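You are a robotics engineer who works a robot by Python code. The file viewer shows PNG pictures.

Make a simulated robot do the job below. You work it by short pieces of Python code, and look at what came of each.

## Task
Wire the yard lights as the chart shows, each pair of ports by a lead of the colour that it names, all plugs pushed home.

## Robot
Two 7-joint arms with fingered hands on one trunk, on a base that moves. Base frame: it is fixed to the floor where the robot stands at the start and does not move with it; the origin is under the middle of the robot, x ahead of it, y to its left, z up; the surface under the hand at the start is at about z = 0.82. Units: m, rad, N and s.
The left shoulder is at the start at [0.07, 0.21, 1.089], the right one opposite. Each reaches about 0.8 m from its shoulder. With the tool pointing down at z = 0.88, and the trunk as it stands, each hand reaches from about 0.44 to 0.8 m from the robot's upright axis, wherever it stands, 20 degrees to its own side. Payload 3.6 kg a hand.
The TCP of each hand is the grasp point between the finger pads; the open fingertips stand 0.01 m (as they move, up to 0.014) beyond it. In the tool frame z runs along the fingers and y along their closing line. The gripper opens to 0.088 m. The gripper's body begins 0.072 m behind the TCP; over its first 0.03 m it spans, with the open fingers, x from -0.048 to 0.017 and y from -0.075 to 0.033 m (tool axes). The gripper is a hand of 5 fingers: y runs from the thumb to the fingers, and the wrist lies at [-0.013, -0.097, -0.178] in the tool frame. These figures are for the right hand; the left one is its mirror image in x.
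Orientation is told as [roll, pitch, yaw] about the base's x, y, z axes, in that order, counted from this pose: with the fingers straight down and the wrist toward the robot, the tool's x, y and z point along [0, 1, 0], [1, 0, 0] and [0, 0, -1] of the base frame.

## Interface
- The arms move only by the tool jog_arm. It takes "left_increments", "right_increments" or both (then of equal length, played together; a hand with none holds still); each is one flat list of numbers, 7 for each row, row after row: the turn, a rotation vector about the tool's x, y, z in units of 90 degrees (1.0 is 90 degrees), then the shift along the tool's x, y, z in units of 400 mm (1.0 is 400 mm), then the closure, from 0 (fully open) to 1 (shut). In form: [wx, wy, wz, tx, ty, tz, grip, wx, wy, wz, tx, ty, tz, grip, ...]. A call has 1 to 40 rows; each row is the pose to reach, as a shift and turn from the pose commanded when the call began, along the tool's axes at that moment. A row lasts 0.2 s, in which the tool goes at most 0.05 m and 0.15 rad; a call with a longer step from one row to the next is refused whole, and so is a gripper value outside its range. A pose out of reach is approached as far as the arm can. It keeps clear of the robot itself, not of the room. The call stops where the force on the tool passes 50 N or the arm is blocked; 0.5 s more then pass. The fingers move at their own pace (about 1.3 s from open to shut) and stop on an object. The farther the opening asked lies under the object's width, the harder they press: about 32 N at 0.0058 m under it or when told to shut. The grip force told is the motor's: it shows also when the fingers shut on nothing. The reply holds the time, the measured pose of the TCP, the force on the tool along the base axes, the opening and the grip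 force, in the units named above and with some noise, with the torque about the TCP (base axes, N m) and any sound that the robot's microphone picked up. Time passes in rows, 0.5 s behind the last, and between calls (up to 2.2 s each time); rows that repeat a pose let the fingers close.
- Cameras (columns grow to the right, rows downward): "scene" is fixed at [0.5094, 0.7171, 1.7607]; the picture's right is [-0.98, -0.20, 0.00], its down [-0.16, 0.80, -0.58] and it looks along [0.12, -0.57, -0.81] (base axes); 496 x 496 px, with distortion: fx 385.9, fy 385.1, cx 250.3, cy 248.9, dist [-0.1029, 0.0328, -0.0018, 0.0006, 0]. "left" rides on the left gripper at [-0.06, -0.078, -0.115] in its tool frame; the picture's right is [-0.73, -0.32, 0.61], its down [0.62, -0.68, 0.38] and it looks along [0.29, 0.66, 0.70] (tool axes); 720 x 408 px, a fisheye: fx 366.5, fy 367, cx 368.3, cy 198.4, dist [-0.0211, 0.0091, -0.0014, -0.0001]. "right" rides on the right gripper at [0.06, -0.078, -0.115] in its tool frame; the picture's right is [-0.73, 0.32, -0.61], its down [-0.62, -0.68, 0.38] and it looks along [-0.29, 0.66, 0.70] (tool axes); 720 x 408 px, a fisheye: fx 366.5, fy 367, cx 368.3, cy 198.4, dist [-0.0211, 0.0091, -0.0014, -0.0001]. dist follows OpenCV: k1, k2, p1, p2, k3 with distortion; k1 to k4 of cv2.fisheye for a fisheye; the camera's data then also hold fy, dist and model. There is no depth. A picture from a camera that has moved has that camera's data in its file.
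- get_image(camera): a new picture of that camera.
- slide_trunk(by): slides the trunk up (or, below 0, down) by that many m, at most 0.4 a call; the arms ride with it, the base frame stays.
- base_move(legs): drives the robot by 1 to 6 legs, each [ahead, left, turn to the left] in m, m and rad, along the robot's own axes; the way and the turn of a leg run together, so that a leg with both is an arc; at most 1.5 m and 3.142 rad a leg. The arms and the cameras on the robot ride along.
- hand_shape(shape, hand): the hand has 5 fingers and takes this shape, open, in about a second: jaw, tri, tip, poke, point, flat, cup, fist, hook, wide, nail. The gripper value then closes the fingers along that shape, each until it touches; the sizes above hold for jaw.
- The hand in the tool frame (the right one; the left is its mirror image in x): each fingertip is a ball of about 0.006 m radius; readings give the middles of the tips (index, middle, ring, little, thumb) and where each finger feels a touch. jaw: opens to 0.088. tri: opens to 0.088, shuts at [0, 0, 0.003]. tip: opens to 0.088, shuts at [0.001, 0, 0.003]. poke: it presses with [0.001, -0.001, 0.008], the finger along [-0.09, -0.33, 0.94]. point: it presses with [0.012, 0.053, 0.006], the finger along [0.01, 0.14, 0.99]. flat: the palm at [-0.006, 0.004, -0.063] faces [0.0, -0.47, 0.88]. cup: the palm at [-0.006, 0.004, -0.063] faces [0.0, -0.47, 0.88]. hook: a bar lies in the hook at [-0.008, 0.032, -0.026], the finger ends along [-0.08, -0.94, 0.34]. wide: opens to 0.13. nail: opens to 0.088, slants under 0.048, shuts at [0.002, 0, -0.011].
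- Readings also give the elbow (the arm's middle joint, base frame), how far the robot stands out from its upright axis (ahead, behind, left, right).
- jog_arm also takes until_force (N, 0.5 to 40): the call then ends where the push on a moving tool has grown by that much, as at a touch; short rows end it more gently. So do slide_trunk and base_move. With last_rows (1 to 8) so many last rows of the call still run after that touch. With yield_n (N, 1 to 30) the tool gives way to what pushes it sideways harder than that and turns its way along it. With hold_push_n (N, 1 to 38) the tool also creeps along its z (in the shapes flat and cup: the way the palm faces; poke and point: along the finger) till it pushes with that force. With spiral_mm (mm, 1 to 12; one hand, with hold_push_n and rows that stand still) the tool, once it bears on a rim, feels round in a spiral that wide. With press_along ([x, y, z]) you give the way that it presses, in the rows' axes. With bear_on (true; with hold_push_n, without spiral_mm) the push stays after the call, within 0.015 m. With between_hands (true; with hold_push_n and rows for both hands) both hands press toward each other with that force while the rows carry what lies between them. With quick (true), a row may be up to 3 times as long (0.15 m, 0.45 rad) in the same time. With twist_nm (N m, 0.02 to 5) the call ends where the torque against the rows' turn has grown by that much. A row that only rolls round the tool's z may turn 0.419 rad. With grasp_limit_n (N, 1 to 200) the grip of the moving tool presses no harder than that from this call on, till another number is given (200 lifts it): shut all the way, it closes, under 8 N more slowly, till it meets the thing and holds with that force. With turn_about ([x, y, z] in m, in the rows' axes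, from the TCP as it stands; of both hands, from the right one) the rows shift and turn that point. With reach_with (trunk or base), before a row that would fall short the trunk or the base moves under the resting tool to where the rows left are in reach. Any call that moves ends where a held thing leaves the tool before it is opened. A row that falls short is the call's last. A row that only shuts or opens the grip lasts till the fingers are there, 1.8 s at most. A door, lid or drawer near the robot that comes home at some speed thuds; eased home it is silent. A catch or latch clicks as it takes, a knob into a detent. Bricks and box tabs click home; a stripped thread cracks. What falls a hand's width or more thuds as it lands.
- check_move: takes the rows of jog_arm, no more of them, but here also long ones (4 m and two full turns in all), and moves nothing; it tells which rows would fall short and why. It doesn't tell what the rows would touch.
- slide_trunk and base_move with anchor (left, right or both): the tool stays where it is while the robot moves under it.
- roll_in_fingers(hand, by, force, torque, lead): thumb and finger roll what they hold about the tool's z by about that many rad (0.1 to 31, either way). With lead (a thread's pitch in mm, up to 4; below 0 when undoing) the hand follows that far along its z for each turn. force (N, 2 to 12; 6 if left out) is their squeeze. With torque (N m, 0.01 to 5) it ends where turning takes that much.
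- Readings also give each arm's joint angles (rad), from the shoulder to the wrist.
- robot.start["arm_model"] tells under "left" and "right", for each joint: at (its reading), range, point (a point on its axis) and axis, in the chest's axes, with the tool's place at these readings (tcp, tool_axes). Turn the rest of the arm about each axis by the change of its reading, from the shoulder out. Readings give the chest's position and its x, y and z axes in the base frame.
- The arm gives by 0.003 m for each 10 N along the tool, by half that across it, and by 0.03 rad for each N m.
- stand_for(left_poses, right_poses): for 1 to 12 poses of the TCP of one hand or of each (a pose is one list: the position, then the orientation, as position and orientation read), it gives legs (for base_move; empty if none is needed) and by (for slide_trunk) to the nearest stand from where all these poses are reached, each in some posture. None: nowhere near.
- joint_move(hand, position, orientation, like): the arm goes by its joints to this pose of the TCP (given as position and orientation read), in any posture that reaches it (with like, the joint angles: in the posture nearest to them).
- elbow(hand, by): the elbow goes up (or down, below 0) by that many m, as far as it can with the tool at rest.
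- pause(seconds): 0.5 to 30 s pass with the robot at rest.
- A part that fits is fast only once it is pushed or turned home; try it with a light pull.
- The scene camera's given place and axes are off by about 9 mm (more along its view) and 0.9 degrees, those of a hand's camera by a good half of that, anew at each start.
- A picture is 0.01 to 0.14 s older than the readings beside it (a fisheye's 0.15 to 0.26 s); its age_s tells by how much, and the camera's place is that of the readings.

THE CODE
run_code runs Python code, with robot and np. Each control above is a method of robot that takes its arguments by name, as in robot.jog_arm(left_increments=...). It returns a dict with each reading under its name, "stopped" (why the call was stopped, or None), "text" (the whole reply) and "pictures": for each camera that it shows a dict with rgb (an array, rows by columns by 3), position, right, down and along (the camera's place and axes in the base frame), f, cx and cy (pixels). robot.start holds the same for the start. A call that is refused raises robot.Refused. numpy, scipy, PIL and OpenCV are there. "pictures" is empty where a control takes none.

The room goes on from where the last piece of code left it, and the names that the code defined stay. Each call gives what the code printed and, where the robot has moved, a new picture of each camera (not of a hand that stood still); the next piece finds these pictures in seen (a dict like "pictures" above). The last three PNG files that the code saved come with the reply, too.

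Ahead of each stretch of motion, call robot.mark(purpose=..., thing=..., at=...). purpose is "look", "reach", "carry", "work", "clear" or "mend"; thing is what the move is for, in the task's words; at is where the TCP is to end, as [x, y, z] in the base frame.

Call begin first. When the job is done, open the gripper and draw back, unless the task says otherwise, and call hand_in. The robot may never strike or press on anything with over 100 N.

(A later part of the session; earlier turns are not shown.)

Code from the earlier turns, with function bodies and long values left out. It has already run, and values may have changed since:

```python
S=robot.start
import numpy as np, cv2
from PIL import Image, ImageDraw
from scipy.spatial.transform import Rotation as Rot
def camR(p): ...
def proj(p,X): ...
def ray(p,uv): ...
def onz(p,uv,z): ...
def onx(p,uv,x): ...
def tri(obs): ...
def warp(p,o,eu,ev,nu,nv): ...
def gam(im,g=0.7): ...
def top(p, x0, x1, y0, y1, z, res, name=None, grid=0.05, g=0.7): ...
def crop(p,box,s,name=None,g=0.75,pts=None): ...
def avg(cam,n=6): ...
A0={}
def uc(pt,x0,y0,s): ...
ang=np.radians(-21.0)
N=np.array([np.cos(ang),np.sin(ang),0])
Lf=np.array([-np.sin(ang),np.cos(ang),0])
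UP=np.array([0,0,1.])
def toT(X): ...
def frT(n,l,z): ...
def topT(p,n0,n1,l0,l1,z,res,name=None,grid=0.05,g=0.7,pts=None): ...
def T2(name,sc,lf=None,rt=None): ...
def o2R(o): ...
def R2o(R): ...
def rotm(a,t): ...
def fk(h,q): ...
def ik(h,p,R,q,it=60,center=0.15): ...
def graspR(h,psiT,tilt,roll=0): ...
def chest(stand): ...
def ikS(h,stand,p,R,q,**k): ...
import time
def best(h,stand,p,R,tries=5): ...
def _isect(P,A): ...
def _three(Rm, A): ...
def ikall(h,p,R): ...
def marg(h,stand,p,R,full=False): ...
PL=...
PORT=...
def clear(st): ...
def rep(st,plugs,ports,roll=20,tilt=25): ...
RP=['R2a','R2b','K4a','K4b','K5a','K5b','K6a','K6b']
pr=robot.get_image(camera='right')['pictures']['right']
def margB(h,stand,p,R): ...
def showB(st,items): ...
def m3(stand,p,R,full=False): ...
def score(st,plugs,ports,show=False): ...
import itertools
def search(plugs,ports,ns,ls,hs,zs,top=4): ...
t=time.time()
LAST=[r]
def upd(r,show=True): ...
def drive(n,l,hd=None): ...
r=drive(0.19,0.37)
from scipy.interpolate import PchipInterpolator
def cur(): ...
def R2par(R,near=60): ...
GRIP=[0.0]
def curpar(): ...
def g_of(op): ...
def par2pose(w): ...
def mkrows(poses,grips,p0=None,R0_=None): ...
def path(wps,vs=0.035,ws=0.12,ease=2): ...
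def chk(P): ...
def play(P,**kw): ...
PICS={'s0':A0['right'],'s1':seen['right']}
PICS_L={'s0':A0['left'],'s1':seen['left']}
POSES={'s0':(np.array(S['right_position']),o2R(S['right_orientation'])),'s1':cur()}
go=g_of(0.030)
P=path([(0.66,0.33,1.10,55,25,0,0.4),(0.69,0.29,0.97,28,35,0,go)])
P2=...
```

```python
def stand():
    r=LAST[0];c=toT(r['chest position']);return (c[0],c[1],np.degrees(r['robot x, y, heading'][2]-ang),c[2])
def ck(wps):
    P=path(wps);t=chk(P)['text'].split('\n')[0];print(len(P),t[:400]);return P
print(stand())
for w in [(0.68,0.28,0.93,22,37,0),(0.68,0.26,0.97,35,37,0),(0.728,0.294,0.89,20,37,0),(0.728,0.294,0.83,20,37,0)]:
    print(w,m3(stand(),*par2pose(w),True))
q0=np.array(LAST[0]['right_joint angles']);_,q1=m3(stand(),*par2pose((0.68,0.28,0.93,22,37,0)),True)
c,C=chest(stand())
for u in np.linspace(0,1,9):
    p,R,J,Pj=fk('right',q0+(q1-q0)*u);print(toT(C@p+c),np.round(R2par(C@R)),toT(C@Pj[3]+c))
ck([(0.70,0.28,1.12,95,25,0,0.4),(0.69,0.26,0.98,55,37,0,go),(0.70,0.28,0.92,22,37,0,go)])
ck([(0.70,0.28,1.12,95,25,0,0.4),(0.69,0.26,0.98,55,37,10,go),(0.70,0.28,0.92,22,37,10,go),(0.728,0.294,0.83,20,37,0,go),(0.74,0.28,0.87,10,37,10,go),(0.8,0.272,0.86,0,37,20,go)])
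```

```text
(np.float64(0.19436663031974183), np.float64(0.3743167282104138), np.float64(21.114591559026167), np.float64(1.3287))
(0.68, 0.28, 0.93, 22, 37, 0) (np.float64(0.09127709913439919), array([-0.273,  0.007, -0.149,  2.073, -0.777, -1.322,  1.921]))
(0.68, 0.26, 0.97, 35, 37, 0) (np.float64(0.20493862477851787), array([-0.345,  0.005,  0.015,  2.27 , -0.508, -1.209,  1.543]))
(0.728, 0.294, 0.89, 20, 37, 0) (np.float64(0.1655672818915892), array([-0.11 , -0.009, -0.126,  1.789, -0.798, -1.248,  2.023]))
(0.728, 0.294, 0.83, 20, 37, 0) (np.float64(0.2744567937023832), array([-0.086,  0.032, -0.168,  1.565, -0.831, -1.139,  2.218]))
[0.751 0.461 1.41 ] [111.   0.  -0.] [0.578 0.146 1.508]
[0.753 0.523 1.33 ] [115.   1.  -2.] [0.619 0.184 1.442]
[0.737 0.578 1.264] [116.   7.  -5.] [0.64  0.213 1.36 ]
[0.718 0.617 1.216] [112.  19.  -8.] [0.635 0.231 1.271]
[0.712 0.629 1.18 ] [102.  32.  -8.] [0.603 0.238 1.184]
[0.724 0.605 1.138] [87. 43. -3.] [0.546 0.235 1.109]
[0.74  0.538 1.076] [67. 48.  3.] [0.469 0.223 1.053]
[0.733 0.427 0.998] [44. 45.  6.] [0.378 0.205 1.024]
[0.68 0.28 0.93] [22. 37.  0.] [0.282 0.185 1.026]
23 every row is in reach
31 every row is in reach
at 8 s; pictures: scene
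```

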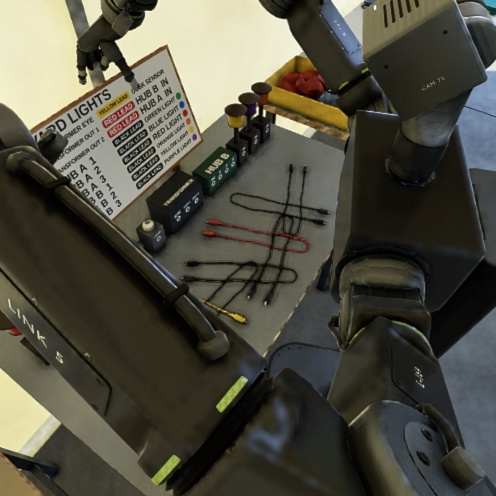

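```python
def snap(name,n=3,cam='right'):
    p,_=avg(cam,n);PICS[name]=p;POSES[name]=cur();return p
robot.mark(purpose='reach',thing='first plug of a red lead',at=frT(0.728,0.294,0.828).tolist())
P=ck([(0.70,0.28,1.12,95,25,0,0.4),(0.69,0.26,0.98,55,37,0,go)])
r=play(P);print(r['right_fingertips'],toT(r['right_elbow']))
p=snap('a1');crop(p,(0,0,720,408),2,'a.png',g=0.65)
```

```text
19 every row is in reach
t 12.6 stop None T [0.6885, 0.2586, 0.98] F(n,l,z) [ 0.2  0.2 -0.3] M [ 0.04 -0.01 -0.02] open 0.0303 gf 0.0 q [ 1.12  1.28 -1.99  2.29 -0.11 -1.24  2.84]
   ["right joints allow a turn about the tool's z of: [0.698, -1.745]"]
[[0.0001, 0.0224, 0.0038], [-0.0071, -0.0024, -0.0399], [-0.0204, -0.006, -0.0461], [-0.0309, -0.0064, -0.0514], [-0.0003, -0.0222, 0.0035]] [ 0.525 -0.03   1.273]
at 13 s; pictures: scene, right, a.png
```

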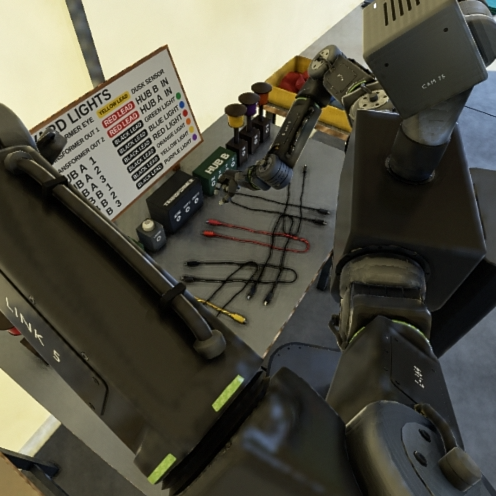

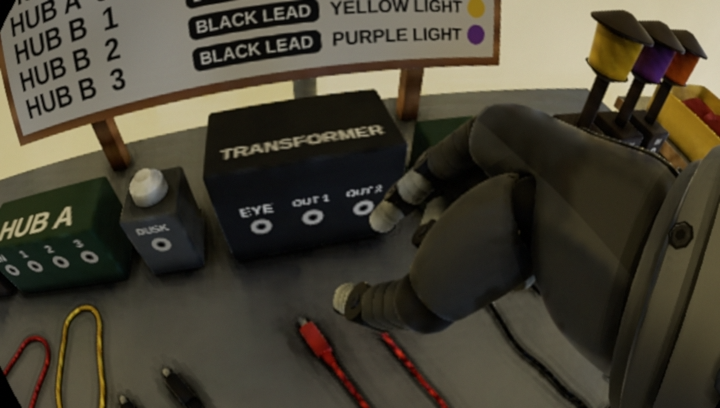

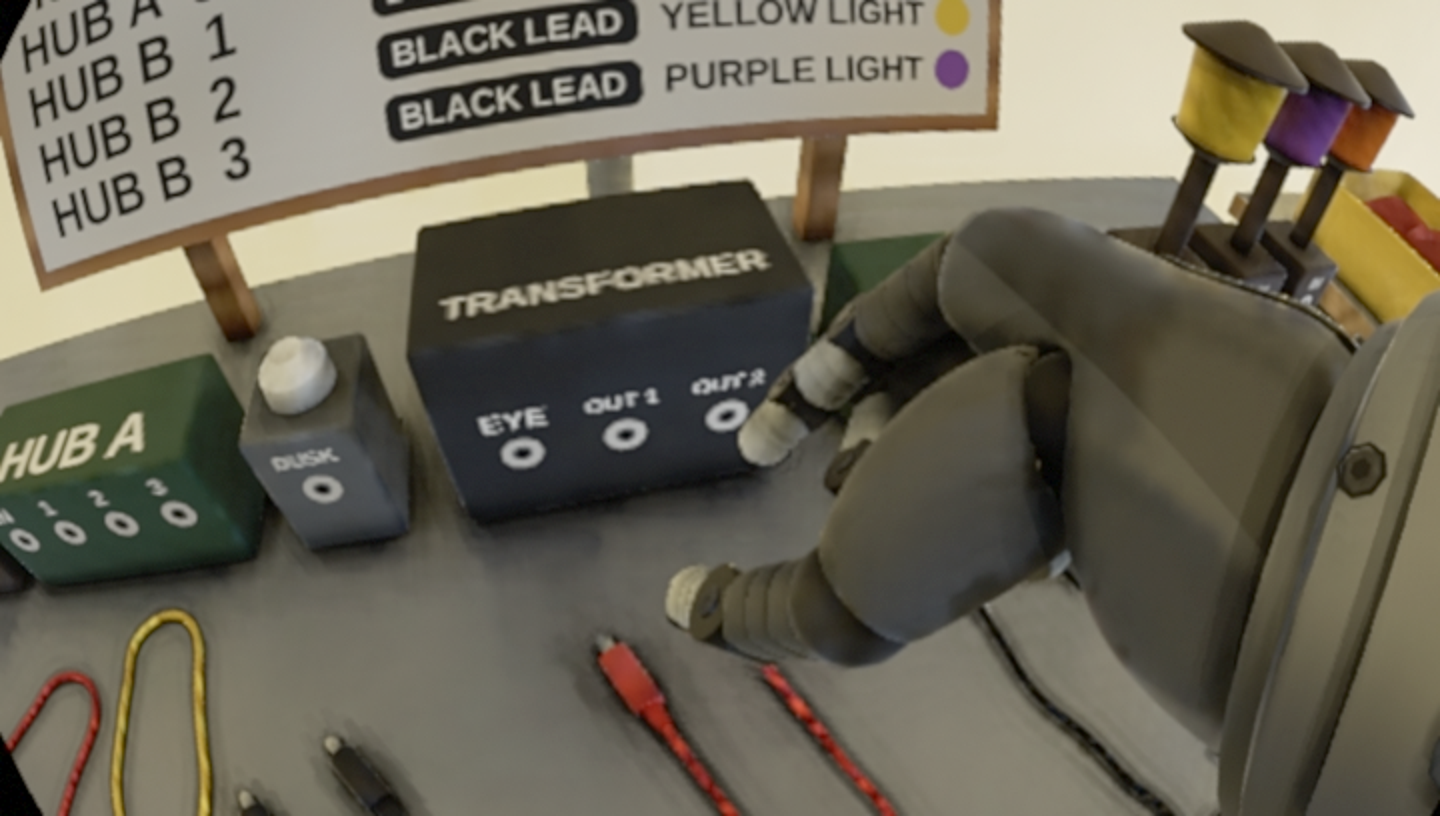

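```python
ck([(0.715,0.287,0.885,20,37,0,go),(0.728,0.294,0.83,20,37,0,go),(0.74,0.28,0.87,10,37,10,go),(0.8,0.272,0.86,0,37,20,go)])
P=ck([(0.715,0.288,0.885,20,37,0,go)])
r=play(P);print(r['right_fingertips'],toT(r['right_elbow']))
p=snap('a2');crop(p,(0,0,720,408),2,'a.png',g=0.65)
```

```text
14 every row is in reach
8 every row is in reach
t 17.4 stop None T [0.7176, 0.2884, 0.8854] F(n,l,z) [-0.8 -1.3 -0.5] M [0.03 0.02 0.  ] open 0.0302 gf 0.0 q [-0.14  0.07 -0.19  1.82 -0.75 -1.29  2.09]
   ["right joints allow a turn about the tool's z of: [0.349, -3.491]"]
[[0.0001, 0.0211, 0.0033], [-0.0071, -0.0024, -0.0399], [-0.0204, -0.006, -0.0461], [-0.0309, -0.0064, -0.0514], [-0.0003, -0.0222, 0.0035]] [0.327 0.18  1.023]
at 17 s; pictures: scene, right, a.png
```

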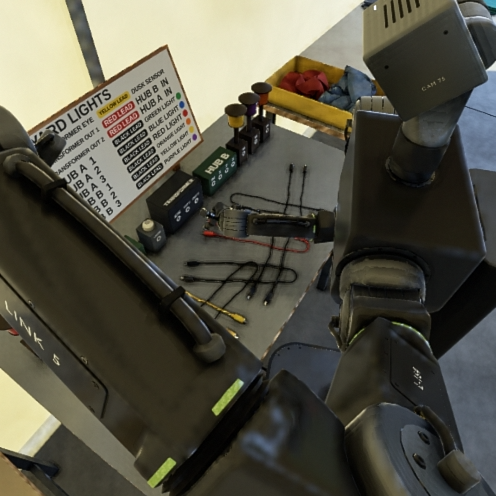

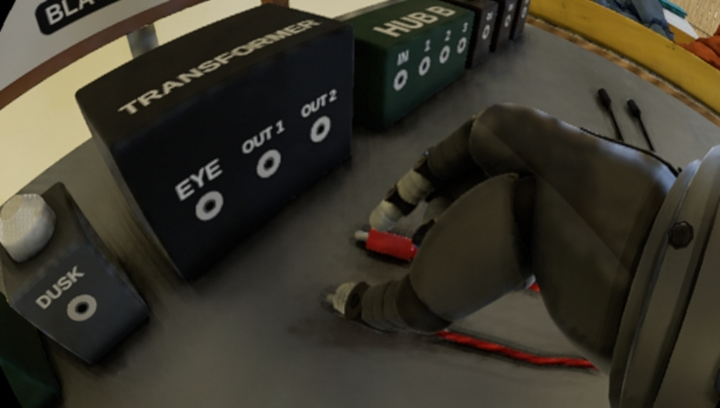

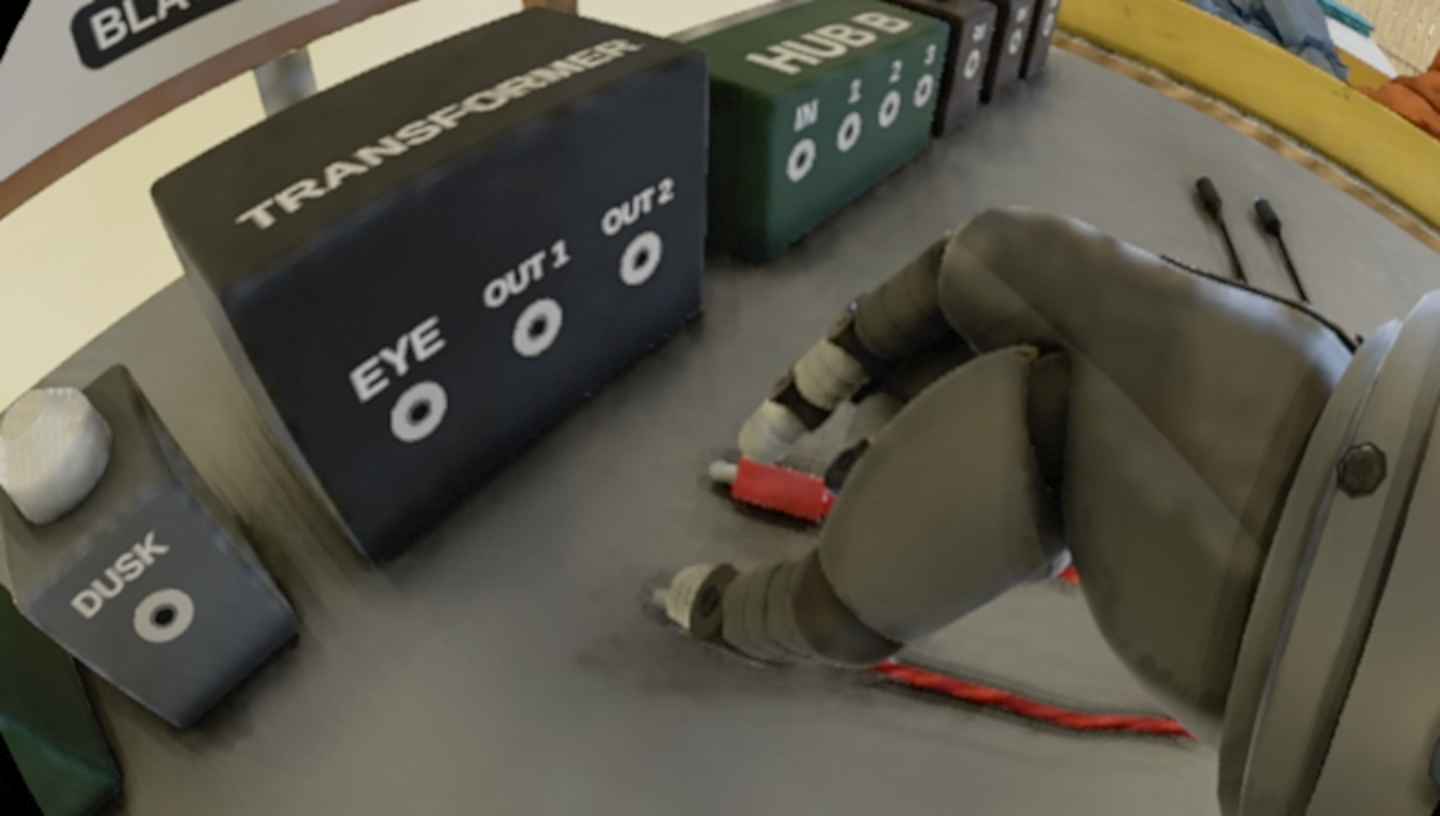

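```python
open('cal.py','w').write('''
from scipy.optimize import least_squares
def ringtmpl(res,ri=0.0036,ro=0.0085,half=0.0105):
    k=int(half/res);u,v=np.meshgrid(np.arange(-k,k+1),np.arange(-k,k+1));r=np.hypot(u,v)*res
    return cv2.GaussianBlur(((r>ri)&(r<ro)).astype(np.float32),(0,0),0.0007/res),k
def findring(p,X,sr=0.012,res=0.0002):
    T,k=ringtmpl(res);m=int(sr/res)+k
    uv=proj(p,X)[0];H,W=p['rgb'].shape[:2]
    if not(6<uv[0]<W-6 and 6<uv[1]<H-6): return None,0,None
    im=warp(p,X+m*res*Lf+m*res*UP,-res*Lf,-res*UP,2*m+1,2*m+1)
    g=im.astype(np.float32).min(2)
    c=cv2.matchTemplate(g,T,cv2.TM_CCOEFF_NORMED);j,i=np.unravel_index(c.argmax(),c.shape)
    if not(0<i<c.shape[1]-1 and 0<j<c.shape[0]-1): return None,0,im
    di=0.5*(c[j,i-1]-c[j,i+1])/(c[j,i-1]-2*c[j,i]+c[j,i+1]);dj=0.5*(c[j-1,i]-c[j+1,i])/(c[j-1,i]-2*c[j,i]+c[j+1,i])
    Y=X-(i+di+k-m)*res*Lf-(j+dj+k-m)*res*UP
    return Y,float(c.max()),im
def corr(p,x):
    # x: rotvec(3) and shift(3) in the camera's own axes
    R=camR(p);q=dict(p);q['position']=np.array(p['position'])+R.T@x[3:6]
    R2=Rot.from_rotvec(x[:3]).as_matrix().T@R;q['right'],q['down'],q['along']=R2
    return q
def shift(p,dT=(0,0,0),dyaw=0.,about=None):
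    q=dict(p);Rz=rotm(UP,dyaw);c=np.zeros(3) if about is None else about
    q['position']=Rz@(np.array(p['position'])-c)+c+frT(*dT)
    for k in ('right','down','along'): q[k]=Rz@np.array(p[k])
    return q
''')
exec(open('cal.py').read())
PX={k:frT(0.82,PORT[k],0.859) for k in PORT}
IM={'R_'+k:v for k,v in PICS.items()};IM.update({'L_'+k:v for k,v in PICS_L.items()});IM['S_s0']=A0['scene']
OB=[];tiles=[]
for nm,p in IM.items():
    o=[]
    for k in PORT:
        Y,c,im=findring(p,PX[k],0.017)
        if Y is not None and c>0.6:
            o.append('%s %s %.2f'%(k,(toT(Y-PX[k])[1:]*1000).round(1),c));OB.append((nm,k,proj(p,Y)[0],c))
            if nm=='R_a2':tiles.append(im)
    print(nm,o)
Image.fromarray(np.hstack(tiles[:5])).save('a.png')
```

```text
R_s0 ['A2 [1.4 1.5] 0.84', 'A3 [1.1 1.6] 0.81', 'dusk [0.7 2.2] 0.80', 'eye [2.3 2.4] 0.87', 'o1 [2.9 2.7] 0.88', 'o2 [2.9 2.8] 0.87', 'Bin [-0.3  3.4] 0.87', 'B1 [0.3 3.4] 0.88', 'B2 [-0.3  3.4] 0.89', 'B3 [0.2 3.5] 0.87', 'orange [-0.6  4.5] 0.84']
R_s1 ['blue [-7.8 -1.1] 0.61', 'A1 [-7.8 -1.3] 0.66', 'A2 [-8.1 -2.1] 0.67', 'A3 [-8.8 -2. ] 0.65', 'eye [-8.5 -3. ] 0.66', 'o1 [-8.  -2.6] 0.62']
R_a1 ['Ain [-4.8  1.5] 0.85', 'A1 [-5.8  1.9] 0.85', 'A2 [-6.8  2.2] 0.85', 'A3 [-7.7  2.5] 0.86', 'dusk [-8.7  3.2] 0.84', 'eye [-7.8  4. ] 0.89', 'o1 [-7.8  4.2] 0.89', 'o2 [-7.7  4.6] 0.88']
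R_a2 ['dusk [-12.7   1.9] 0.78', 'eye [-13.4   2.9] 0.83', 'o1 [-14.2   3.4] 0.84', 'o2 [-14.9   3.8] 0.86']
L_s0 ['red [-0.   7.3] 0.87', 'green [-1.6  7.7] 0.80', 'blue [-1.5  7.1] 0.88', 'Ain [-1.2  7. ] 0.87', 'A1 [-1.3  6.7] 0.87', 'A2 [-1.6  6.5] 0.90', 'A3 [-2.   6.4] 0.88', 'dusk [-1.9  6.1] 0.86', 'eye [-0.3  5.8] 0.86', 'o1 [-0.2  5.7] 0.87', 'o2 [-0.   5.4] 0.87']
L_s1 ['red [-6.4 13.3] 0.77', 'green [-7.5 12.6] 0.79', 'blue [-7.5 10.7] 0.82', 'Ain [-7.1  9.4] 0.84', 'A1 [-7.2  8.5] 0.83', 'A2 [-7.8  8.3] 0.80', 'A3 [-8.1  8.3] 0.81', 'dusk [-9.   6.6] 0.80']
S_s0 ['red [1.  4.2] 0.89', 'green [0.  2.8] 0.86', 'blue [-0.   1.3] 0.88', 'Ain [0.4 0.2] 0.86', 'A1 [ 0.5 -0.6] 0.85', 'A2 [ 0.5 -1.4] 0.83', 'A3 [ 0.2 -1.9] 0.84', 'dusk [ 0.7 -3. ] 0.84', 'eye [ 2.9 -4.7] 0.79', 'o1 [ 3.9 -5.4] 0.78', 'o2 [ 4.2 -6.4] 0.79', 'Bin [ 1.8 -7.6] 0.77', 'B1 [ 1.6 -9.3] 0.77', 'B2 [ 2.  -9.4] 0.68', 'B3 [  1.2 -10.6] 0.68', 'yellow [  4.6 -10.7] 0.73', 'purple [  1.6 -12.9] 0.69', 'orange [  0.1 -14.4] 0.67']
at 17 s; pictures: a.png
```

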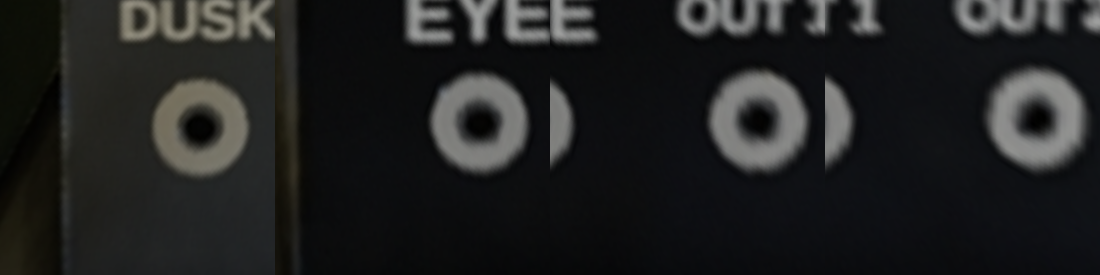

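```python
_s=open('cal.py').read().replace('ri=0.0036,ro=0.0085,half=0.0105','ri=0.0043,ro=0.0096,half=0.0116');open('cal.py','w').write(_s);exec(_s)
KEYS=list(PORT);DEV={k:('A' if k[0]=='A' else 'B' if k[0]=='B' else 'T' if k in('eye','o1','o2') else k) for k in KEYS};DEVS=sorted(set(DEV.values()))
STN={'R_s0':0,'L_s0':0,'S_s0':0,'R_s1':1,'L_s1':1,'R_a1':1,'R_a2':1}
STC={0:np.zeros(3),1:frT(0.19,0.37,0)}
REF=[1]
CAL={'mount':{c:np.zeros(6) for c in 'RLS'},'st':{},'line':np.array([0.82,0,0.86]),'l':np.array([PORT[k] for k in KEYS]),'dn':np.zeros(len(DEVS)),'im':{}}
EXTRA=[]
def portX(k,C=None):
    C=C or CAL;l=C['l'][KEYS.index(k)]
    return frT(C['line'][0]+C['line'][1]*(l-0.3)+C['dn'][DEVS.index(DEV[k])],l,C['line'][2])
def camC(nm,C=None,useim=True):
    C=C or CAL;p=IM[nm];s=STN[nm]
    x=C['mount'][nm[0]]+(C['im'].get(nm,np.zeros(6)) if useim else 0)
    q=corr(p,x)
    if s!=REF[0]:
        b=C['st'].get(s,np.zeros(4));q=shift(q,(b[0],b[1],b[3]),b[2],STC[s])
    return q
def detect(nms,sr=0.006,th=0.72):
    global OB
    OB=[o for o in OB if o[0] not in nms]
    for nm in nms:
        p=camC(nm);o=[]
        for k in KEYS:
            X=portX(k);v=np.array(p['position'])-X
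            if -(v@N)/np.linalg.norm(v)<0.16: continue
            Y,c,im=findring(p,X,sr)
            if Y is not None and c>th:
                OB.append((nm,k,proj(p,Y)[0],c));o.append('%s %s %.2f'%(k,(toT(Y-X)[1:]*1000).round(1),c))
        print(nm,o)
def BA(verbose=True):
    global CAL
    nms=sorted(set(o[0] for o in OB));sts=sorted(set(STN[n] for n in nms)-{REF[0]})
    def pack(C): return np.concatenate([C['mount'][c] for c in 'RLS']+[C['st'].get(s,np.zeros(4)) for s in sts]+[C['line'],C['l'],C['dn']]+[C['im'].get(n,np.zeros(6)) for n in nms])
    def unpack(x):
        C={'mount':{c:x[6*i:6*i+6] for i,c in enumerate('RLS')}};i=18
        C['st']={s:x[i+4*j:i+4*j+4] for j,s in enumerate(sts)};i+=4*len(sts)
        C['line']=x[i:i+3];i+=3;C['l']=x[i:i+18];i+=18;C['dn']=x[i:i+len(DEVS)];i+=len(DEVS)
        C['im']={n:x[i+6*j:i+6*j+6] for j,n in enumerate(nms)};return C
    G={n:([KEYS.index(o[1]) for o in OB if o[0]==n],np.array([o[2] for o in OB if o[0]==n])) for n in nms}
    def res(x,raw=False):
        C=unpack(x);XS=np.array([portX(k,C) for k in KEYS]);o=[];rw={}
        for n in nms:
            e=proj(camC(n,C),XS[G[n][0]])-G[n][1];o.append(e.ravel()/0.25);rw[n]=e
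        if raw: return rw
        for c in 'RL': o.append(C['mount'][c]/np.array([.006]*3+[.003]*3))
        o.append(C['mount']['S']/np.array([.01]*3+[.006]*3))
        for s in sts:o.append(C['st'][s]/np.array([.005,.005,.005,.001]))
        o.append(C['dn']/0.0003)
        for n in nms:o.append(C['im'][n]/np.array([.002]*3+[.0005]*3))
        for f in EXTRA:o.append(f(C))
        return np.concatenate(o)
    s=least_squares(res,pack(CAL),x_scale=0.001,loss='soft_l1',f_scale=2);CAL=unpack(s.x)
    sd=unpack(np.sqrt(np.diag(np.linalg.inv(s.jac.T@s.jac))))
    if verbose:
        print('rms',{n:round(float(np.sqrt((e**2).mean())),2) for n,e in res(s.x,True).items()})
        print('mount R',CAL['mount']['R']*1000,'sd',sd['mount']['R']*1000)
        print('st',{k:v*1000 for k,v in CAL['st'].items()},'line',CAL['line'].round(4).tolist(),sd['line']*1000,'dn',CAL['dn']*1000)
        print({k:round(float(v),4) for k,v in zip(KEYS,CAL['l'])},sd['l'].mean()*1000)
BA()
detect(list(IM));BA()
```

```text
rms {'L_s0': 0.05, 'L_s1': 0.07, 'R_a1': 0.04, 'R_a2': 0.06, 'R_s0': 0.05, 'R_s1': 0.08, 'S_s0': 0.05}
mount R [-4.31   1.469  8.915 -0.387  3.488 -3.457] sd [2.761 3.222 2.864 1.468 1.504 2.061]
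st {0: array([-1.269, -2.383, -0.853,  0.239])} line [0.8116, 0.0087, 0.8672] [1.26  3.775 2.275] dn [-0.073  0.003  0.042  0.006 -0.084  0.096 -0.005 -0.009 -0.006  0.03 ]
{'red': 0.8264, 'green': 0.7463, 'blue': 0.6663, 'Ain': 0.5982, 'A1': 0.5603, 'A2': 0.5222, 'A3': 0.4842, 'dusk': 0.4039, 'eye': 0.3106, 'o1': 0.2655, 'o2': 0.2204, 'Bin': 0.1272, 'B1': 0.0892, 'B2': 0.0511, 'B3': 0.0129, 'yellow': -0.055, 'purple': -0.1354, 'orange': -0.2156} 1.4300233538105107
R_s0 ['A2 [-0.1  0. ] 0.90', 'A3 [-0.  -0.1] 0.92', 'dusk [-0.1  0.1] 0.93', 'eye [ 0.1 -0.1] 0.91', 'o1 [ 0.2 -0.1] 0.92', 'o2 [-0.1 -0.1] 0.93', 'Bin [-0.   0.1] 0.94', 'B1 [-0.  0.] 0.93', 'B2 [-0.1 -0.1] 0.94', 'B3 [ 0.  -0.2] 0.93', 'orange [-0.  -0.1] 0.89']
R_s1 []
R_a1 ['Ain [ 0.3 -0.1] 0.97', 'A1 [ 0. -0.] 0.97', 'A2 [-0.  -0.1] 0.97', 'A3 [-0. -0.] 0.98', 'dusk [0.  0.1] 0.97', 'eye [0. 0.] 0.97', 'o1 [-0. -0.] 0.97', 'o2 [0. 0.] 0.95']
R_a2 ['dusk [ 0.1 -0. ] 0.96', 'eye [0. 0.] 0.98', 'o1 [-0.  0.] 0.98', 'o2 [0.1 0.1] 0.97', 'Bin [0.1 0.1] 0.96', 'B1 [0.2 0.2] 0.95', 'B2 [0.4 0.3] 0.93', 'B3 [0.3 0.2] 0.90', 'yellow [0.7 0.3] 0.84', 'purple [1.6 0.3] 0.75']
L_s0 ['red [ 0.  -0.5] 0.87', 'green [ 0.3 -0.2] 0.88', 'blue [ 0.2 -0. ] 0.91', 'Ain [0.  0.2] 0.93', 'A1 [-0.  -0.1] 0.94', 'A2 [ 0. -0.] 0.94', 'A3 [ 0.1 -0. ] 0.96', 'dusk [ 0.1 -0. ] 0.96', 'eye [ 0.1 -0.1] 0.97', 'o1 [-0.1 -0.1] 0.96', 'o2 [-0.2 -0.1] 0.97']
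L_s1 ['red [0.1 0.3] 0.76', 'green [0.  0.1] 0.81', 'blue [ 0.1 -0.2] 0.80', 'Ain [ 0.  -0.4] 0.87', 'A1 [ 0.  -0.2] 0.88', 'A2 [-0.1  0.1] 0.88', 'A3 [0.  0.1] 0.88', 'dusk [-0.3 -0. ] 0.89']
S_s0 ['red [ 0. -0.] 0.92', 'green [ 0.1 -0.1] 0.92', 'blue [ 0.1 -0. ] 0.91', 'Ain [-0.2  0.1] 0.91', 'A1 [-0.1  0. ] 0.88', 'A2 [-0.  -0.1] 0.87', 'A3 [-0.2 -0.2] 0.87', 'dusk [-0.1 -0. ] 0.86', 'eye [-0.1 -0.1] 0.78', 'o1 [ 0. -0.] 0.82', 'o2 [-0.1 -0.2] 0.77', 'Bin [0.5 0.4] 0.82', 'B1 [-0.2 -0.4] 0.80', 'B2 [0.4 0. ] 0.74', 'B3 [ 0.  -0.1] 0.72']
rms {'L_s0': 0.05, 'L_s1': 0.05, 'R_a1': 0.03, 'R_a2': 0.03, 'R_s0': 0.04, 'S_s0': 0.03}
mount R [-4.631  1.186  9.352 -0.528  3.095 -3.568] sd [2.509 3.174 3.085 1.445 1.807 2.044]
st {0: array([-0.475, -3.3  ,  0.043,  0.301])} line [0.8118, 0.0079, 0.8677] [1.374 3.846 2.722] dn [-0.058  0.019  0.005  0.003 -0.052  0.042 -0.003 -0.006  0.015  0.034]
{'red': 0.8267, 'green': 0.7466, 'blue': 0.6667, 'Ain': 0.5985, 'A1': 0.5605, 'A2': 0.5223, 'A3': 0.4843, 'dusk': 0.404, 'eye': 0.3108, 'o1': 0.2656, 'o2': 0.2205, 'Bin': 0.1275, 'B1': 0.0895, 'B2': 0.0514, 'B3': 0.0132, 'yellow': -0.0544, 'purple': -0.1341, 'orange': -0.2151} 1.6941957813255022
at 17 s; pictures: none, as the robot has not moved
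```

```python
def overlay(p,box,s,lines,name=None,g=0.65):
    I=crop(p,box,s,None,g);D=ImageDraw.Draw(I);x0,y0=int(round(box[0])),int(round(box[1]))
    for X,col in lines:
        uv=(proj(p,X)-[x0,y0]+.5)*s-.5
        D.line([tuple(a) for a in uv],fill=col)
    if name:I.save(name)
    return I
def ball(p,c,r):
    v=c-np.array(p['position']);v/=np.linalg.norm(v);a=np.cross(v,UP);a/=np.linalg.norm(a);b=np.cross(v,a)
    t=np.linspace(0,2*np.pi,40)[:,None];return c+r*(np.cos(t)*a+np.sin(t)*b)
p=camC('R_a2',useim=False);tp,tR=POSES['a2']
ls_=[(ball(p,tp+tR@np.array(f),0.0065),(0,255,255)) for f in ([0.0001,0.0217,0.0035],[-0.0003,-0.0222,0.0035])]
overlay(p,(310,190,450,330),7,ls_,'a.png')
I1=topT(camC('R_a2'),0.68,0.82,0.20,0.34,0.834,0.0002,grid=0.01)
I2=topT(camC('R_a1'),0.68,0.82,0.20,0.34,0.834,0.0002,grid=0.01)
I3=topT(camC('R_s0'),0.68,0.82,0.20,0.34,0.834,0.0002,grid=0.01)
I4=topT(camC('L_s0'),0.68,0.82,0.20,0.34,0.834,0.0002,grid=0.01)
Image.fromarray(np.vstack([np.hstack([I1,I2]),np.hstack([I3,I4])])).save('b.png')
p=camC('R_a2');Image.fromarray(gam(warp(p,frT(0.8118,0.46,0.94),-0.00025*Lf,-0.00025*UP,1400,560),0.5)).save('c.png')
```

```text
at 17 s; pictures: a.png, b.png, c.png
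```

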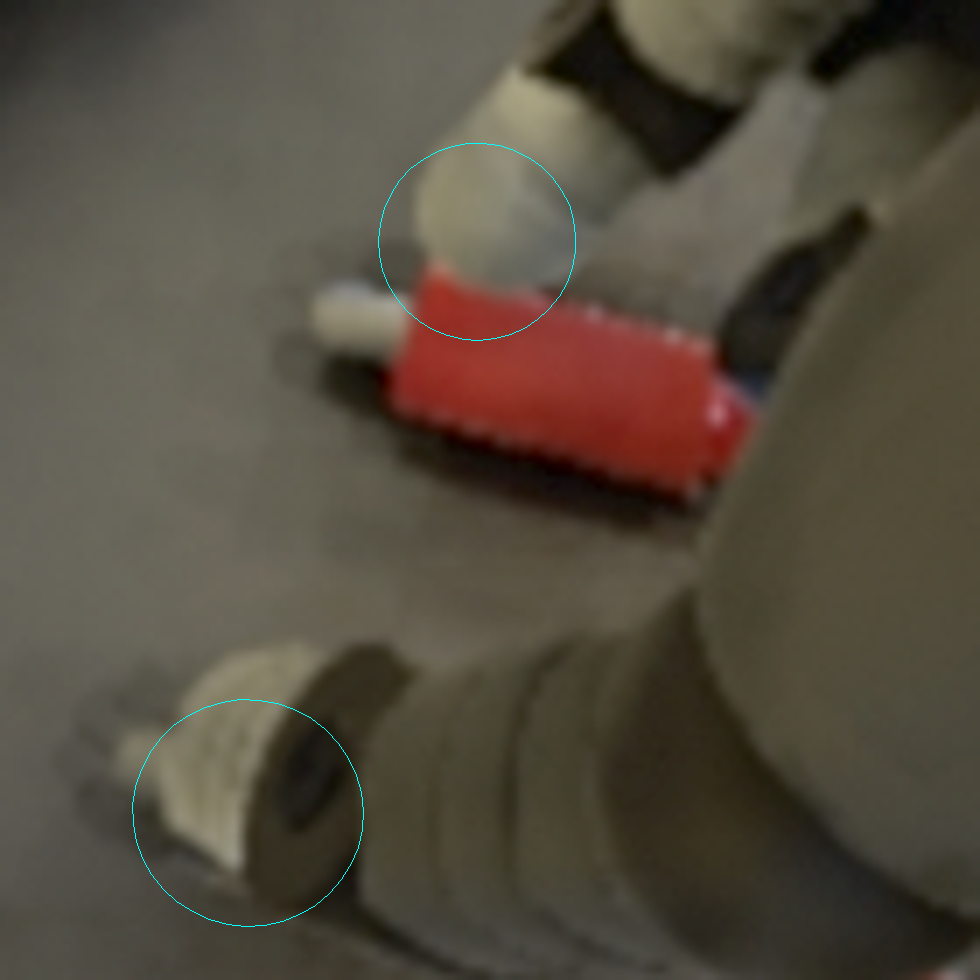

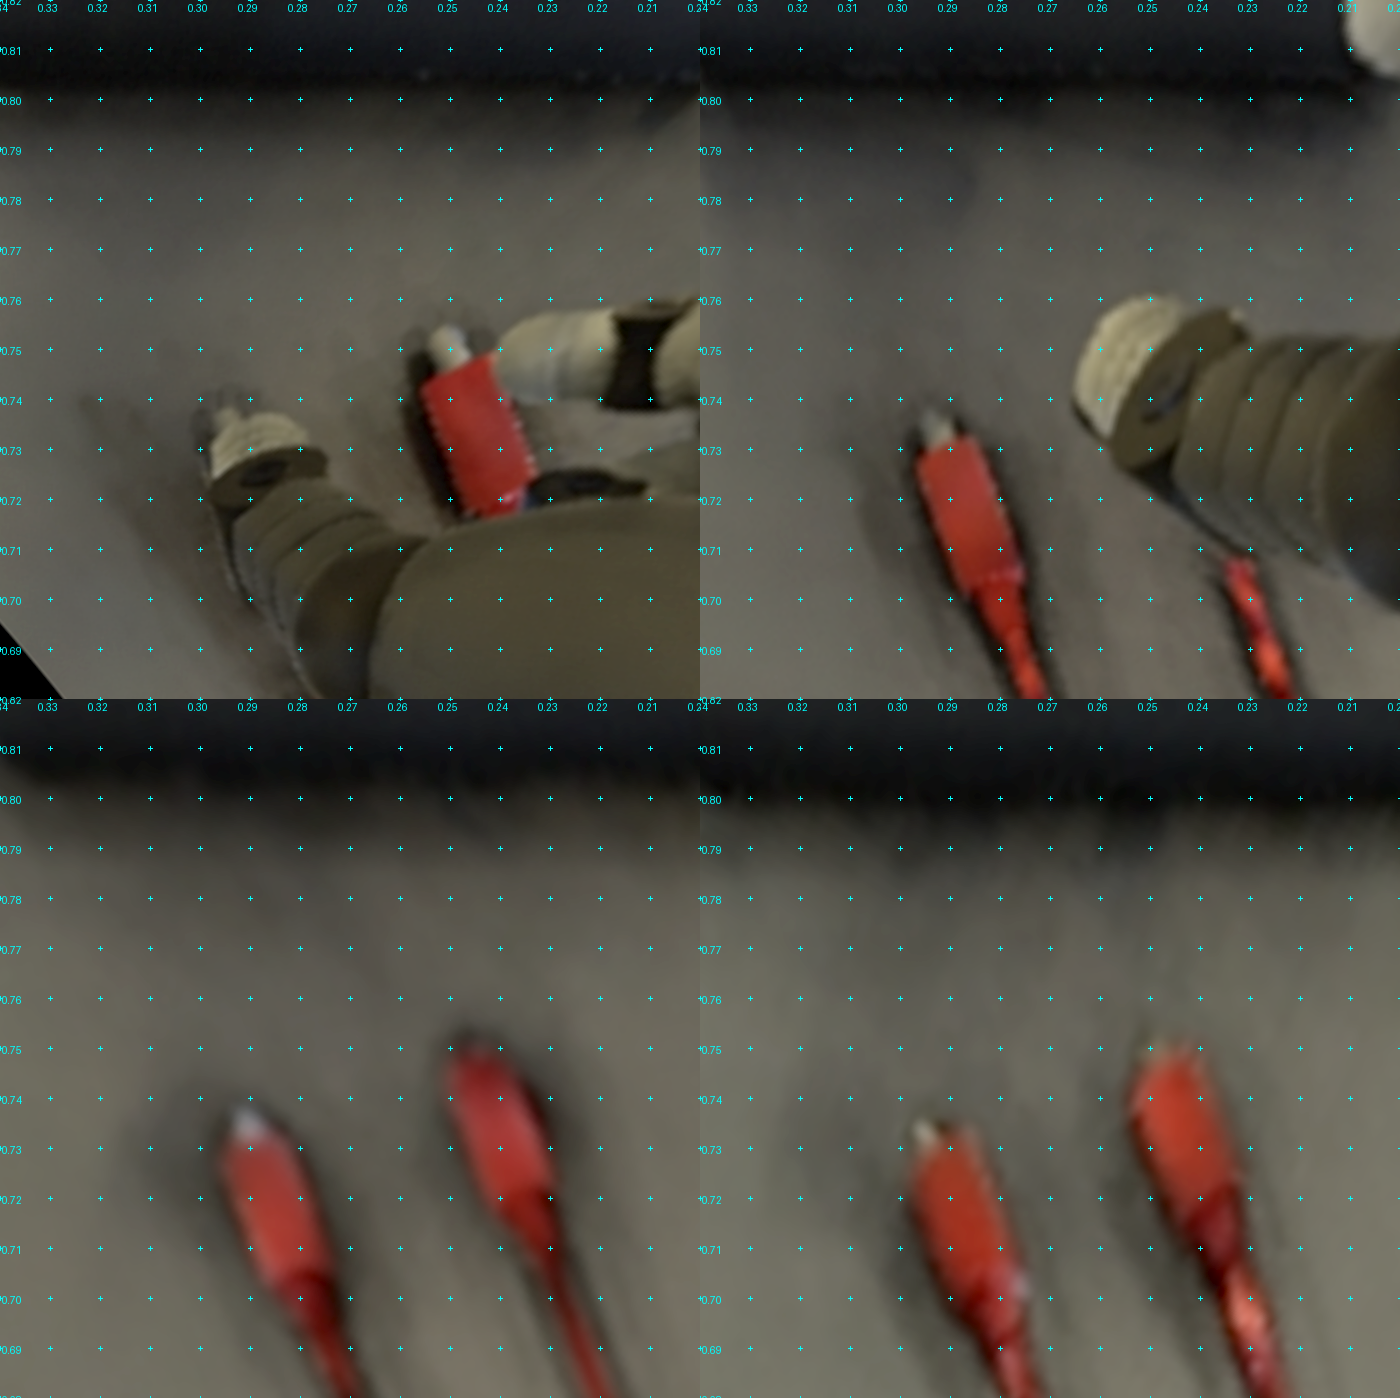

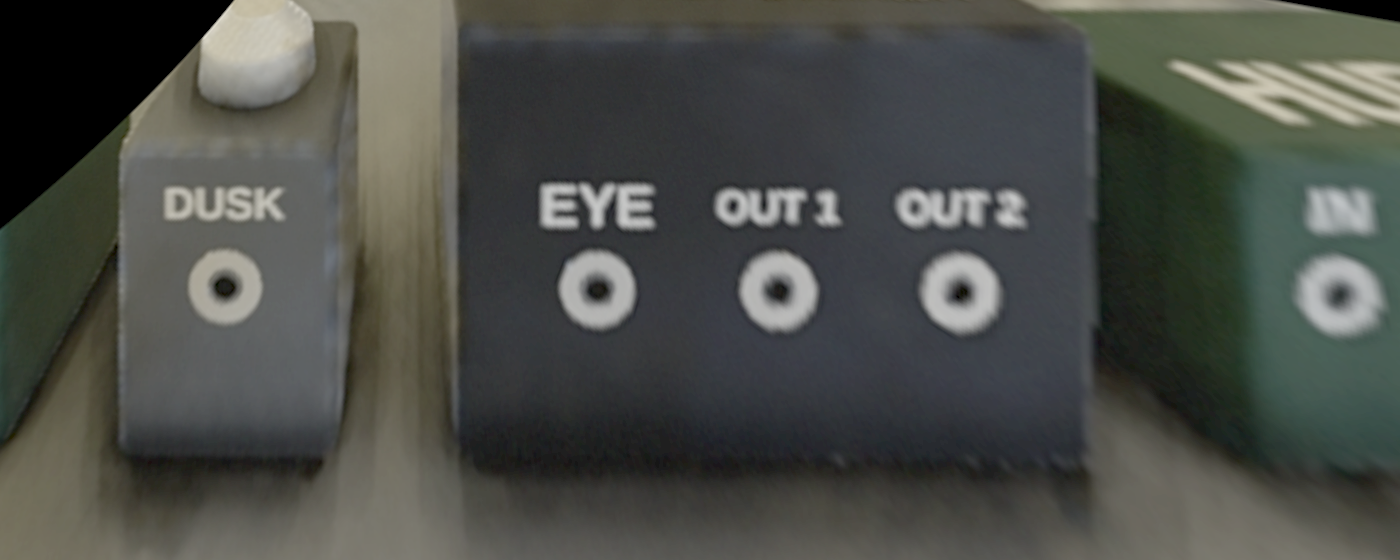

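```python
TIPOBS=[('a2',[0.0001,0.0217,0.0035],uc((503,208),310,190,7),1.5),('a2',[-0.0003,-0.0222,0.0035],uc((268,757),310,190,7),1.5)]
def tipres(C):
    o=[]
    for nm,f,uv,sg in TIPOBS:
        tp,tR=POSES[nm];o.append((proj(corr(PICS[nm],C['mount']['R']),tp+tR@np.array(f))[0]-uv)/sg)
    return np.concatenate(o)
EXTRA[:]=[tipres];BA();print(tipres(CAL)*1.5)
p=corr(pr,CAL['mount']['R']);tp=np.array([0.5564,-0.1185,1.1683]);tR=o2R([-0.002,0,-0.001])
ls_=[(ball(p,tp+tR@np.array(f),0.0065),(0,255,255)) for f in ([0.0003,0.0491,0.0022],[0.0007,-0.0504,0.0008])]
overlay(p,(290,140,450,400),4,ls_,'a.png')
def sil(p,F,a,prof):
    # outline of a body of revolution; F = centre of the body's front face, prof = [(s,r)]
    v=F-np.array(p['position']);b=np.cross(a,v);b/=np.linalg.norm(b)
    return np.array([F+a*s+b*r for s,r in prof]+[F+a*s-b*r for s,r in prof[::-1]]+[F+a*prof[0][0]+b*prof[0][1]])
PROF=[(0.008,0.0027),(0,0.0027),(0,0.006),(-0.028,0.006),(-0.028,0.004),(-0.040,0.0028),(-0.06,0.0022)]
def adir(psi,pitch=0):
    s,t=np.radians(psi),np.radians(pitch);return np.cos(t)*(np.cos(s)*N+np.sin(s)*Lf)+np.sin(t)*UP
from scipy.ndimage import map_coordinates
from scipy.optimize import minimize
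def feat(p,col):
    a=p['rgb'].astype(float)+4
    if col=='red': return (a[...,0]-a[...,1])/(a[...,0]+a[...,1])
    if col=='yellow': return (a[...,0]-a[...,2])/(a[...,0]+a[...,2])
    return -np.log(a.mean(2))
def edge_pts(p,F,a):
    v=F-np.array(p['position']);v/=np.linalg.norm(v);b=np.cross(a,v);b/=np.linalg.norm(b);c=np.cross(a,b)
    if c@v>0:c=-c
    P=[];Nn=[]
    for s in np.linspace(-0.026,-0.002,10):
        for sg in (1,-1): P.append(F+a*s+sg*b*RB);Nn.append(sg*b)
    for s in np.linspace(-0.038,-0.031,3):
        for sg in (1,-1): P.append(F+a*s+sg*b*(0.004+(s+0.028)*0.1));Nn.append(sg*b)
    for t in (-0.9,-0.6,0.6,0.9):
        k=np.sqrt(1-t*t)*(1 if a@v>0 else -1)
        P+=[F+RB*(b*t+c*k)]*2;Nn+=[a]*2
    for t in (-0.9,0.9):
        k=np.sqrt(1-t*t)*(-1 if a@v>0 else 1)
        P.append(F-LB*a+RB*(b*t+c*k));Nn.append(-a)
    return np.array(P),np.array(Nn)
RB=0.006;LB=0.028
def escore(p,f,F,a,d):
    P,Nn=edge_pts(p,F,a);s=0
    for dd in (d*0.5,d):
        ui=proj(p,P-dd*Nn);uo=proj(p,P+dd*Nn)
        s+=np.mean(map_coordinates(f,ui.T[::-1],order=1,mode='nearest')-map_coordinates(f,uo.T[::-1],order=1,mode='nearest'))
    return s/2
def fitplug(ps,col,n,l,psi,z,freez=False):
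    fs=[feat(p,col) for p in ps]
    def c(x,d): return -sum(escore(p,f,frT(n+x[0]*1e-3,l+x[1]*1e-3,z+(x[3]*1e-3 if freez else 0)),adir(psi+x[2]*3),d) for p,f in zip(ps,fs))
    x=np.zeros(4)
    for d in (0.004,0.002):
        s=minimize(c,x,args=(d,),method='Nelder-Mead',options=dict(initial_simplex=np.vstack([x,x+np.eye(4)*1.5]),xatol=0.02,fatol=1e-5));x=s.x
    return np.array([n+x[0]*1e-3,l+x[1]*1e-3,psi+x[2]*3,z+(x[3]*1e-3 if freez else 0)]),-s.fun/len(ps)
fa,sa=fitplug([camC(n) for n in('R_a1','R_s0','L_s0','S_s0')],'red',0.729,0.290,20,0.829,True)
fb,sb=fitplug([camC(n) for n in('R_a2','R_s0','L_s0','S_s0')],'red',0.745,0.246,20,0.829,True)
print(fa.round(4).tolist(),sa,fb.round(4).tolist(),sb)
def showfit(p,F,a,w=60,s=6):
    u,v=proj(p,F-0.012*a)[0];return overlay(p,(u-w,v-w,u+w,v+w),s,[(sil(p,F,a,PROF),(0,255,255))])
Image.fromarray(np.hstack([showfit(camC('R_a1'),frT(fa[0],fa[1],fa[3]),adir(fa[2])),showfit(camC('R_a2'),frT(fb[0],fb[1],fb[3]),adir(fb[2]))])).save('b.png')
```

```text
rms {'L_s0': 0.05, 'L_s1': 0.05, 'R_a1': 0.03, 'R_a2': 0.04, 'R_s0': 0.04, 'S_s0': 0.03}
mount R [-3.469  0.978  9.738 -1.753  5.92  -2.793] sd [2.463 3.039 3.062 0.632 0.749 1.671]
st {0: array([-0.042, -1.75 ,  0.446,  0.192])} line [0.8117, 0.0079, 0.865] [1.135 3.83  1.829] dn [-0.071  0.017  0.015  0.001 -0.048  0.042 -0.004 -0.006  0.018  0.035]
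{'red': 0.8291, 'green': 0.7488, 'blue': 0.6688, 'Ain': 0.6005, 'A1': 0.5624, 'A2': 0.5242, 'A3': 0.4861, 'dusk': 0.4057, 'eye': 0.3123, 'o1': 0.2671, 'o2': 0.2219, 'Bin': 0.1287, 'B1': 0.0906, 'B2': 0.0524, 'B3': 0.0142, 'yellow': -0.0538, 'purple': -0.1337, 'orange': -0.214} 1.3882012391629657
[-0.911 -0.833  0.082  2.205]
[0.7312, 0.2943, 22.7362, 0.8241] 0.21847163217700746 [0.748, 0.2484, 20.7586, 0.825] 0.2216922648821912
at 17 s; pictures: a.png, b.png
```

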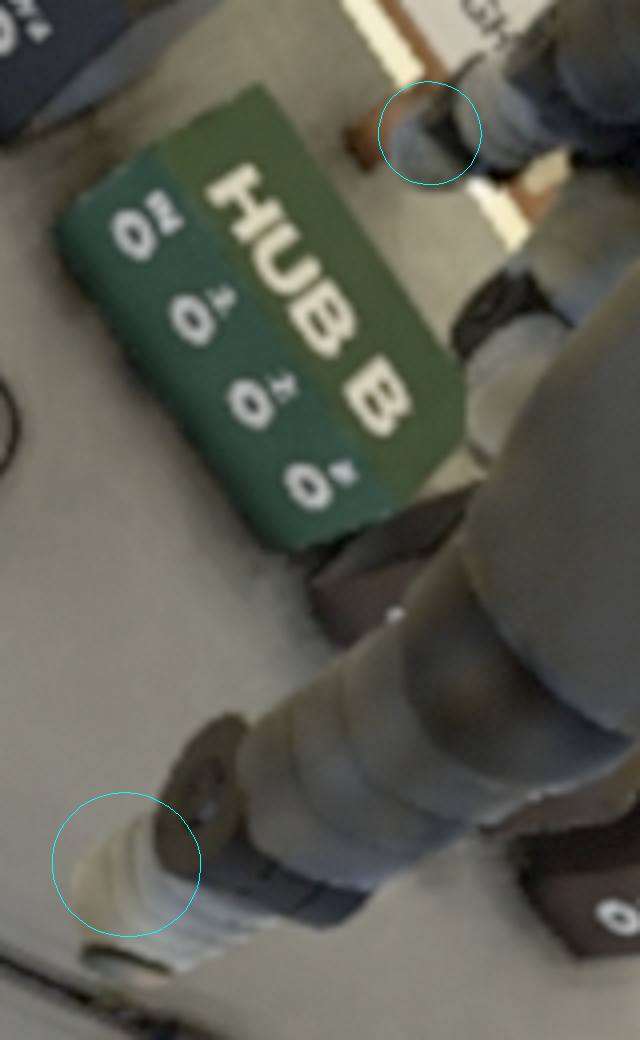

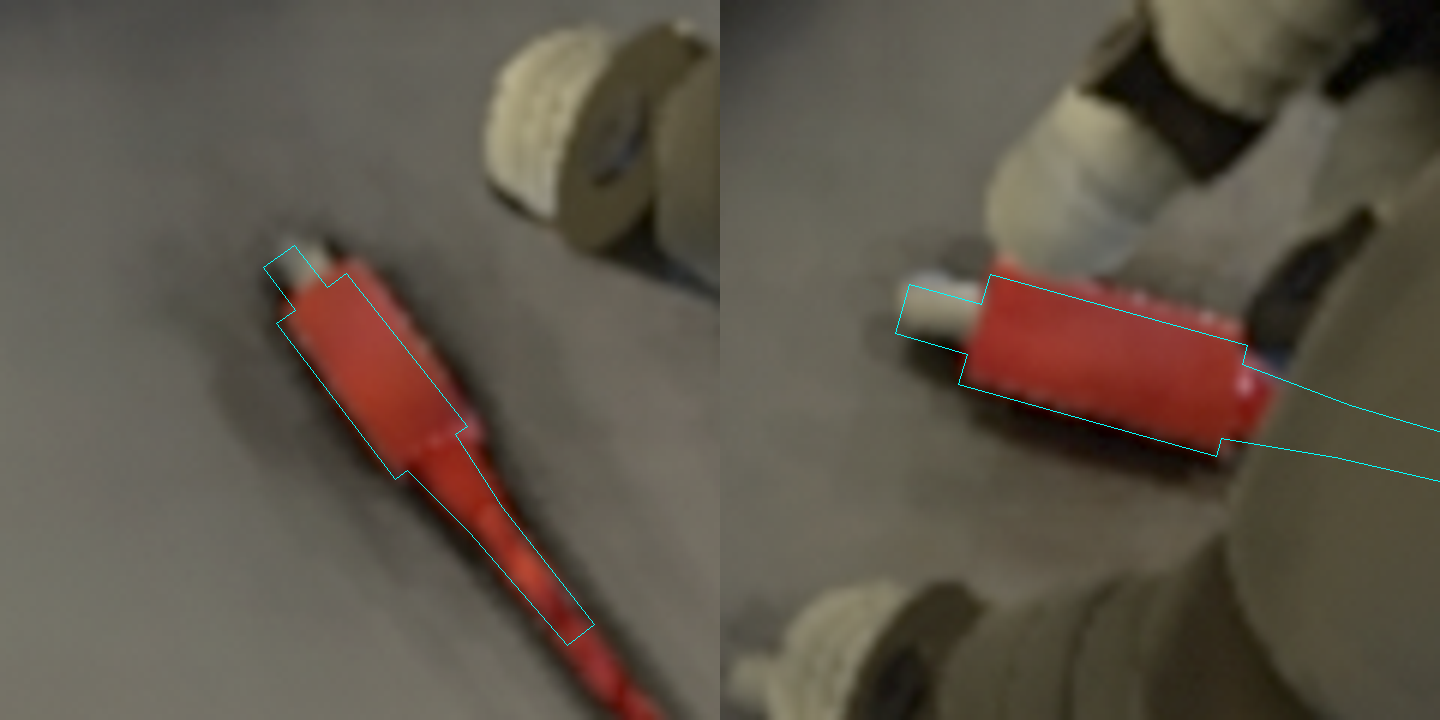

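```python
PICS['tip']=pr;POSES['tip']=(np.array([0.5564,-0.1185,1.1683]),o2R([-0.002,0,-0.001]))
TIPOBS=[('a2',[0.0001,0.0217,0.0035],uc((503,208),310,190,7),3),('a2',[-0.0003,-0.0222,0.0035],uc((268,757),310,190,7),3),
('tip',[0.0003,0.0491,0.0022],uc((432,146),290,140,4),3),('tip',[0.0007,-0.0504,0.0008],uc((138,895),290,140,4),5)]
BA();print(tipres(CAL))
def feat(p,col):
    a=p['rgb'].astype(float)
    if col=='red': return (a[...,0]-a[...,1])/100
    if col=='yellow': return (a[...,0]-a[...,2])/100
    return -a.mean(2)/50
fa,sa=fitplug([camC(n) for n in('R_a1','R_s0','L_s0','S_s0')],'red',0.729,0.290,20,0.829,True)
fb,sb=fitplug([camC(n) for n in('R_a2','R_s0','L_s0','S_s0')],'red',0.745,0.246,20,0.829,True)
print(fa.round(4).tolist(),sa,fb.round(4).tolist(),sb)
Image.fromarray(np.hstack([showfit(camC('R_a1'),frT(fa[0],fa[1],fa[3]),adir(fa[2])),showfit(camC('R_a2'),frT(fb[0],fb[1],fb[3]),adir(fb[2]))])).save('b.png')
```

```text
rms {'L_s0': 0.05, 'L_s1': 0.05, 'R_a1': 0.03, 'R_a2': 0.03, 'R_s0': 0.04, 'S_s0': 0.03}
mount R [-3.862  1.43   9.912 -1.774  4.858 -2.657] sd [2.469 3.065 3.055 0.808 0.938 1.66 ]
st {0: array([ 0.074, -2.316,  0.297,  0.206])} line [0.8122, 0.0083, 0.8657] [1.159 3.812 1.897] dn [-0.063  0.018  0.012  0.001 -0.048  0.041 -0.004 -0.006  0.015  0.034]
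{'red': 0.8283, 'green': 0.7481, 'blue': 0.668, 'Ain': 0.5997, 'A1': 0.5617, 'A2': 0.5236, 'A3': 0.4855, 'dusk': 0.4051, 'eye': 0.3118, 'o1': 0.2667, 'o2': 0.2215, 'Bin': 0.1284, 'B1': 0.0904, 'B2': 0.0523, 'B3': 0.0141, 'yellow': -0.0538, 'purple': -0.1335, 'orange': -0.2141} 1.4387650633642581
[-0.332  0.451  0.011  1.578 -0.214 -0.405 -0.569 -0.959]
[0.7313, 0.2918, 20.1064, 0.8282] 0.38982652801187684 [0.7486, 0.2471, 20.4039, 0.827] 0.3727403592137118
at 17 s; pictures: b.png
```

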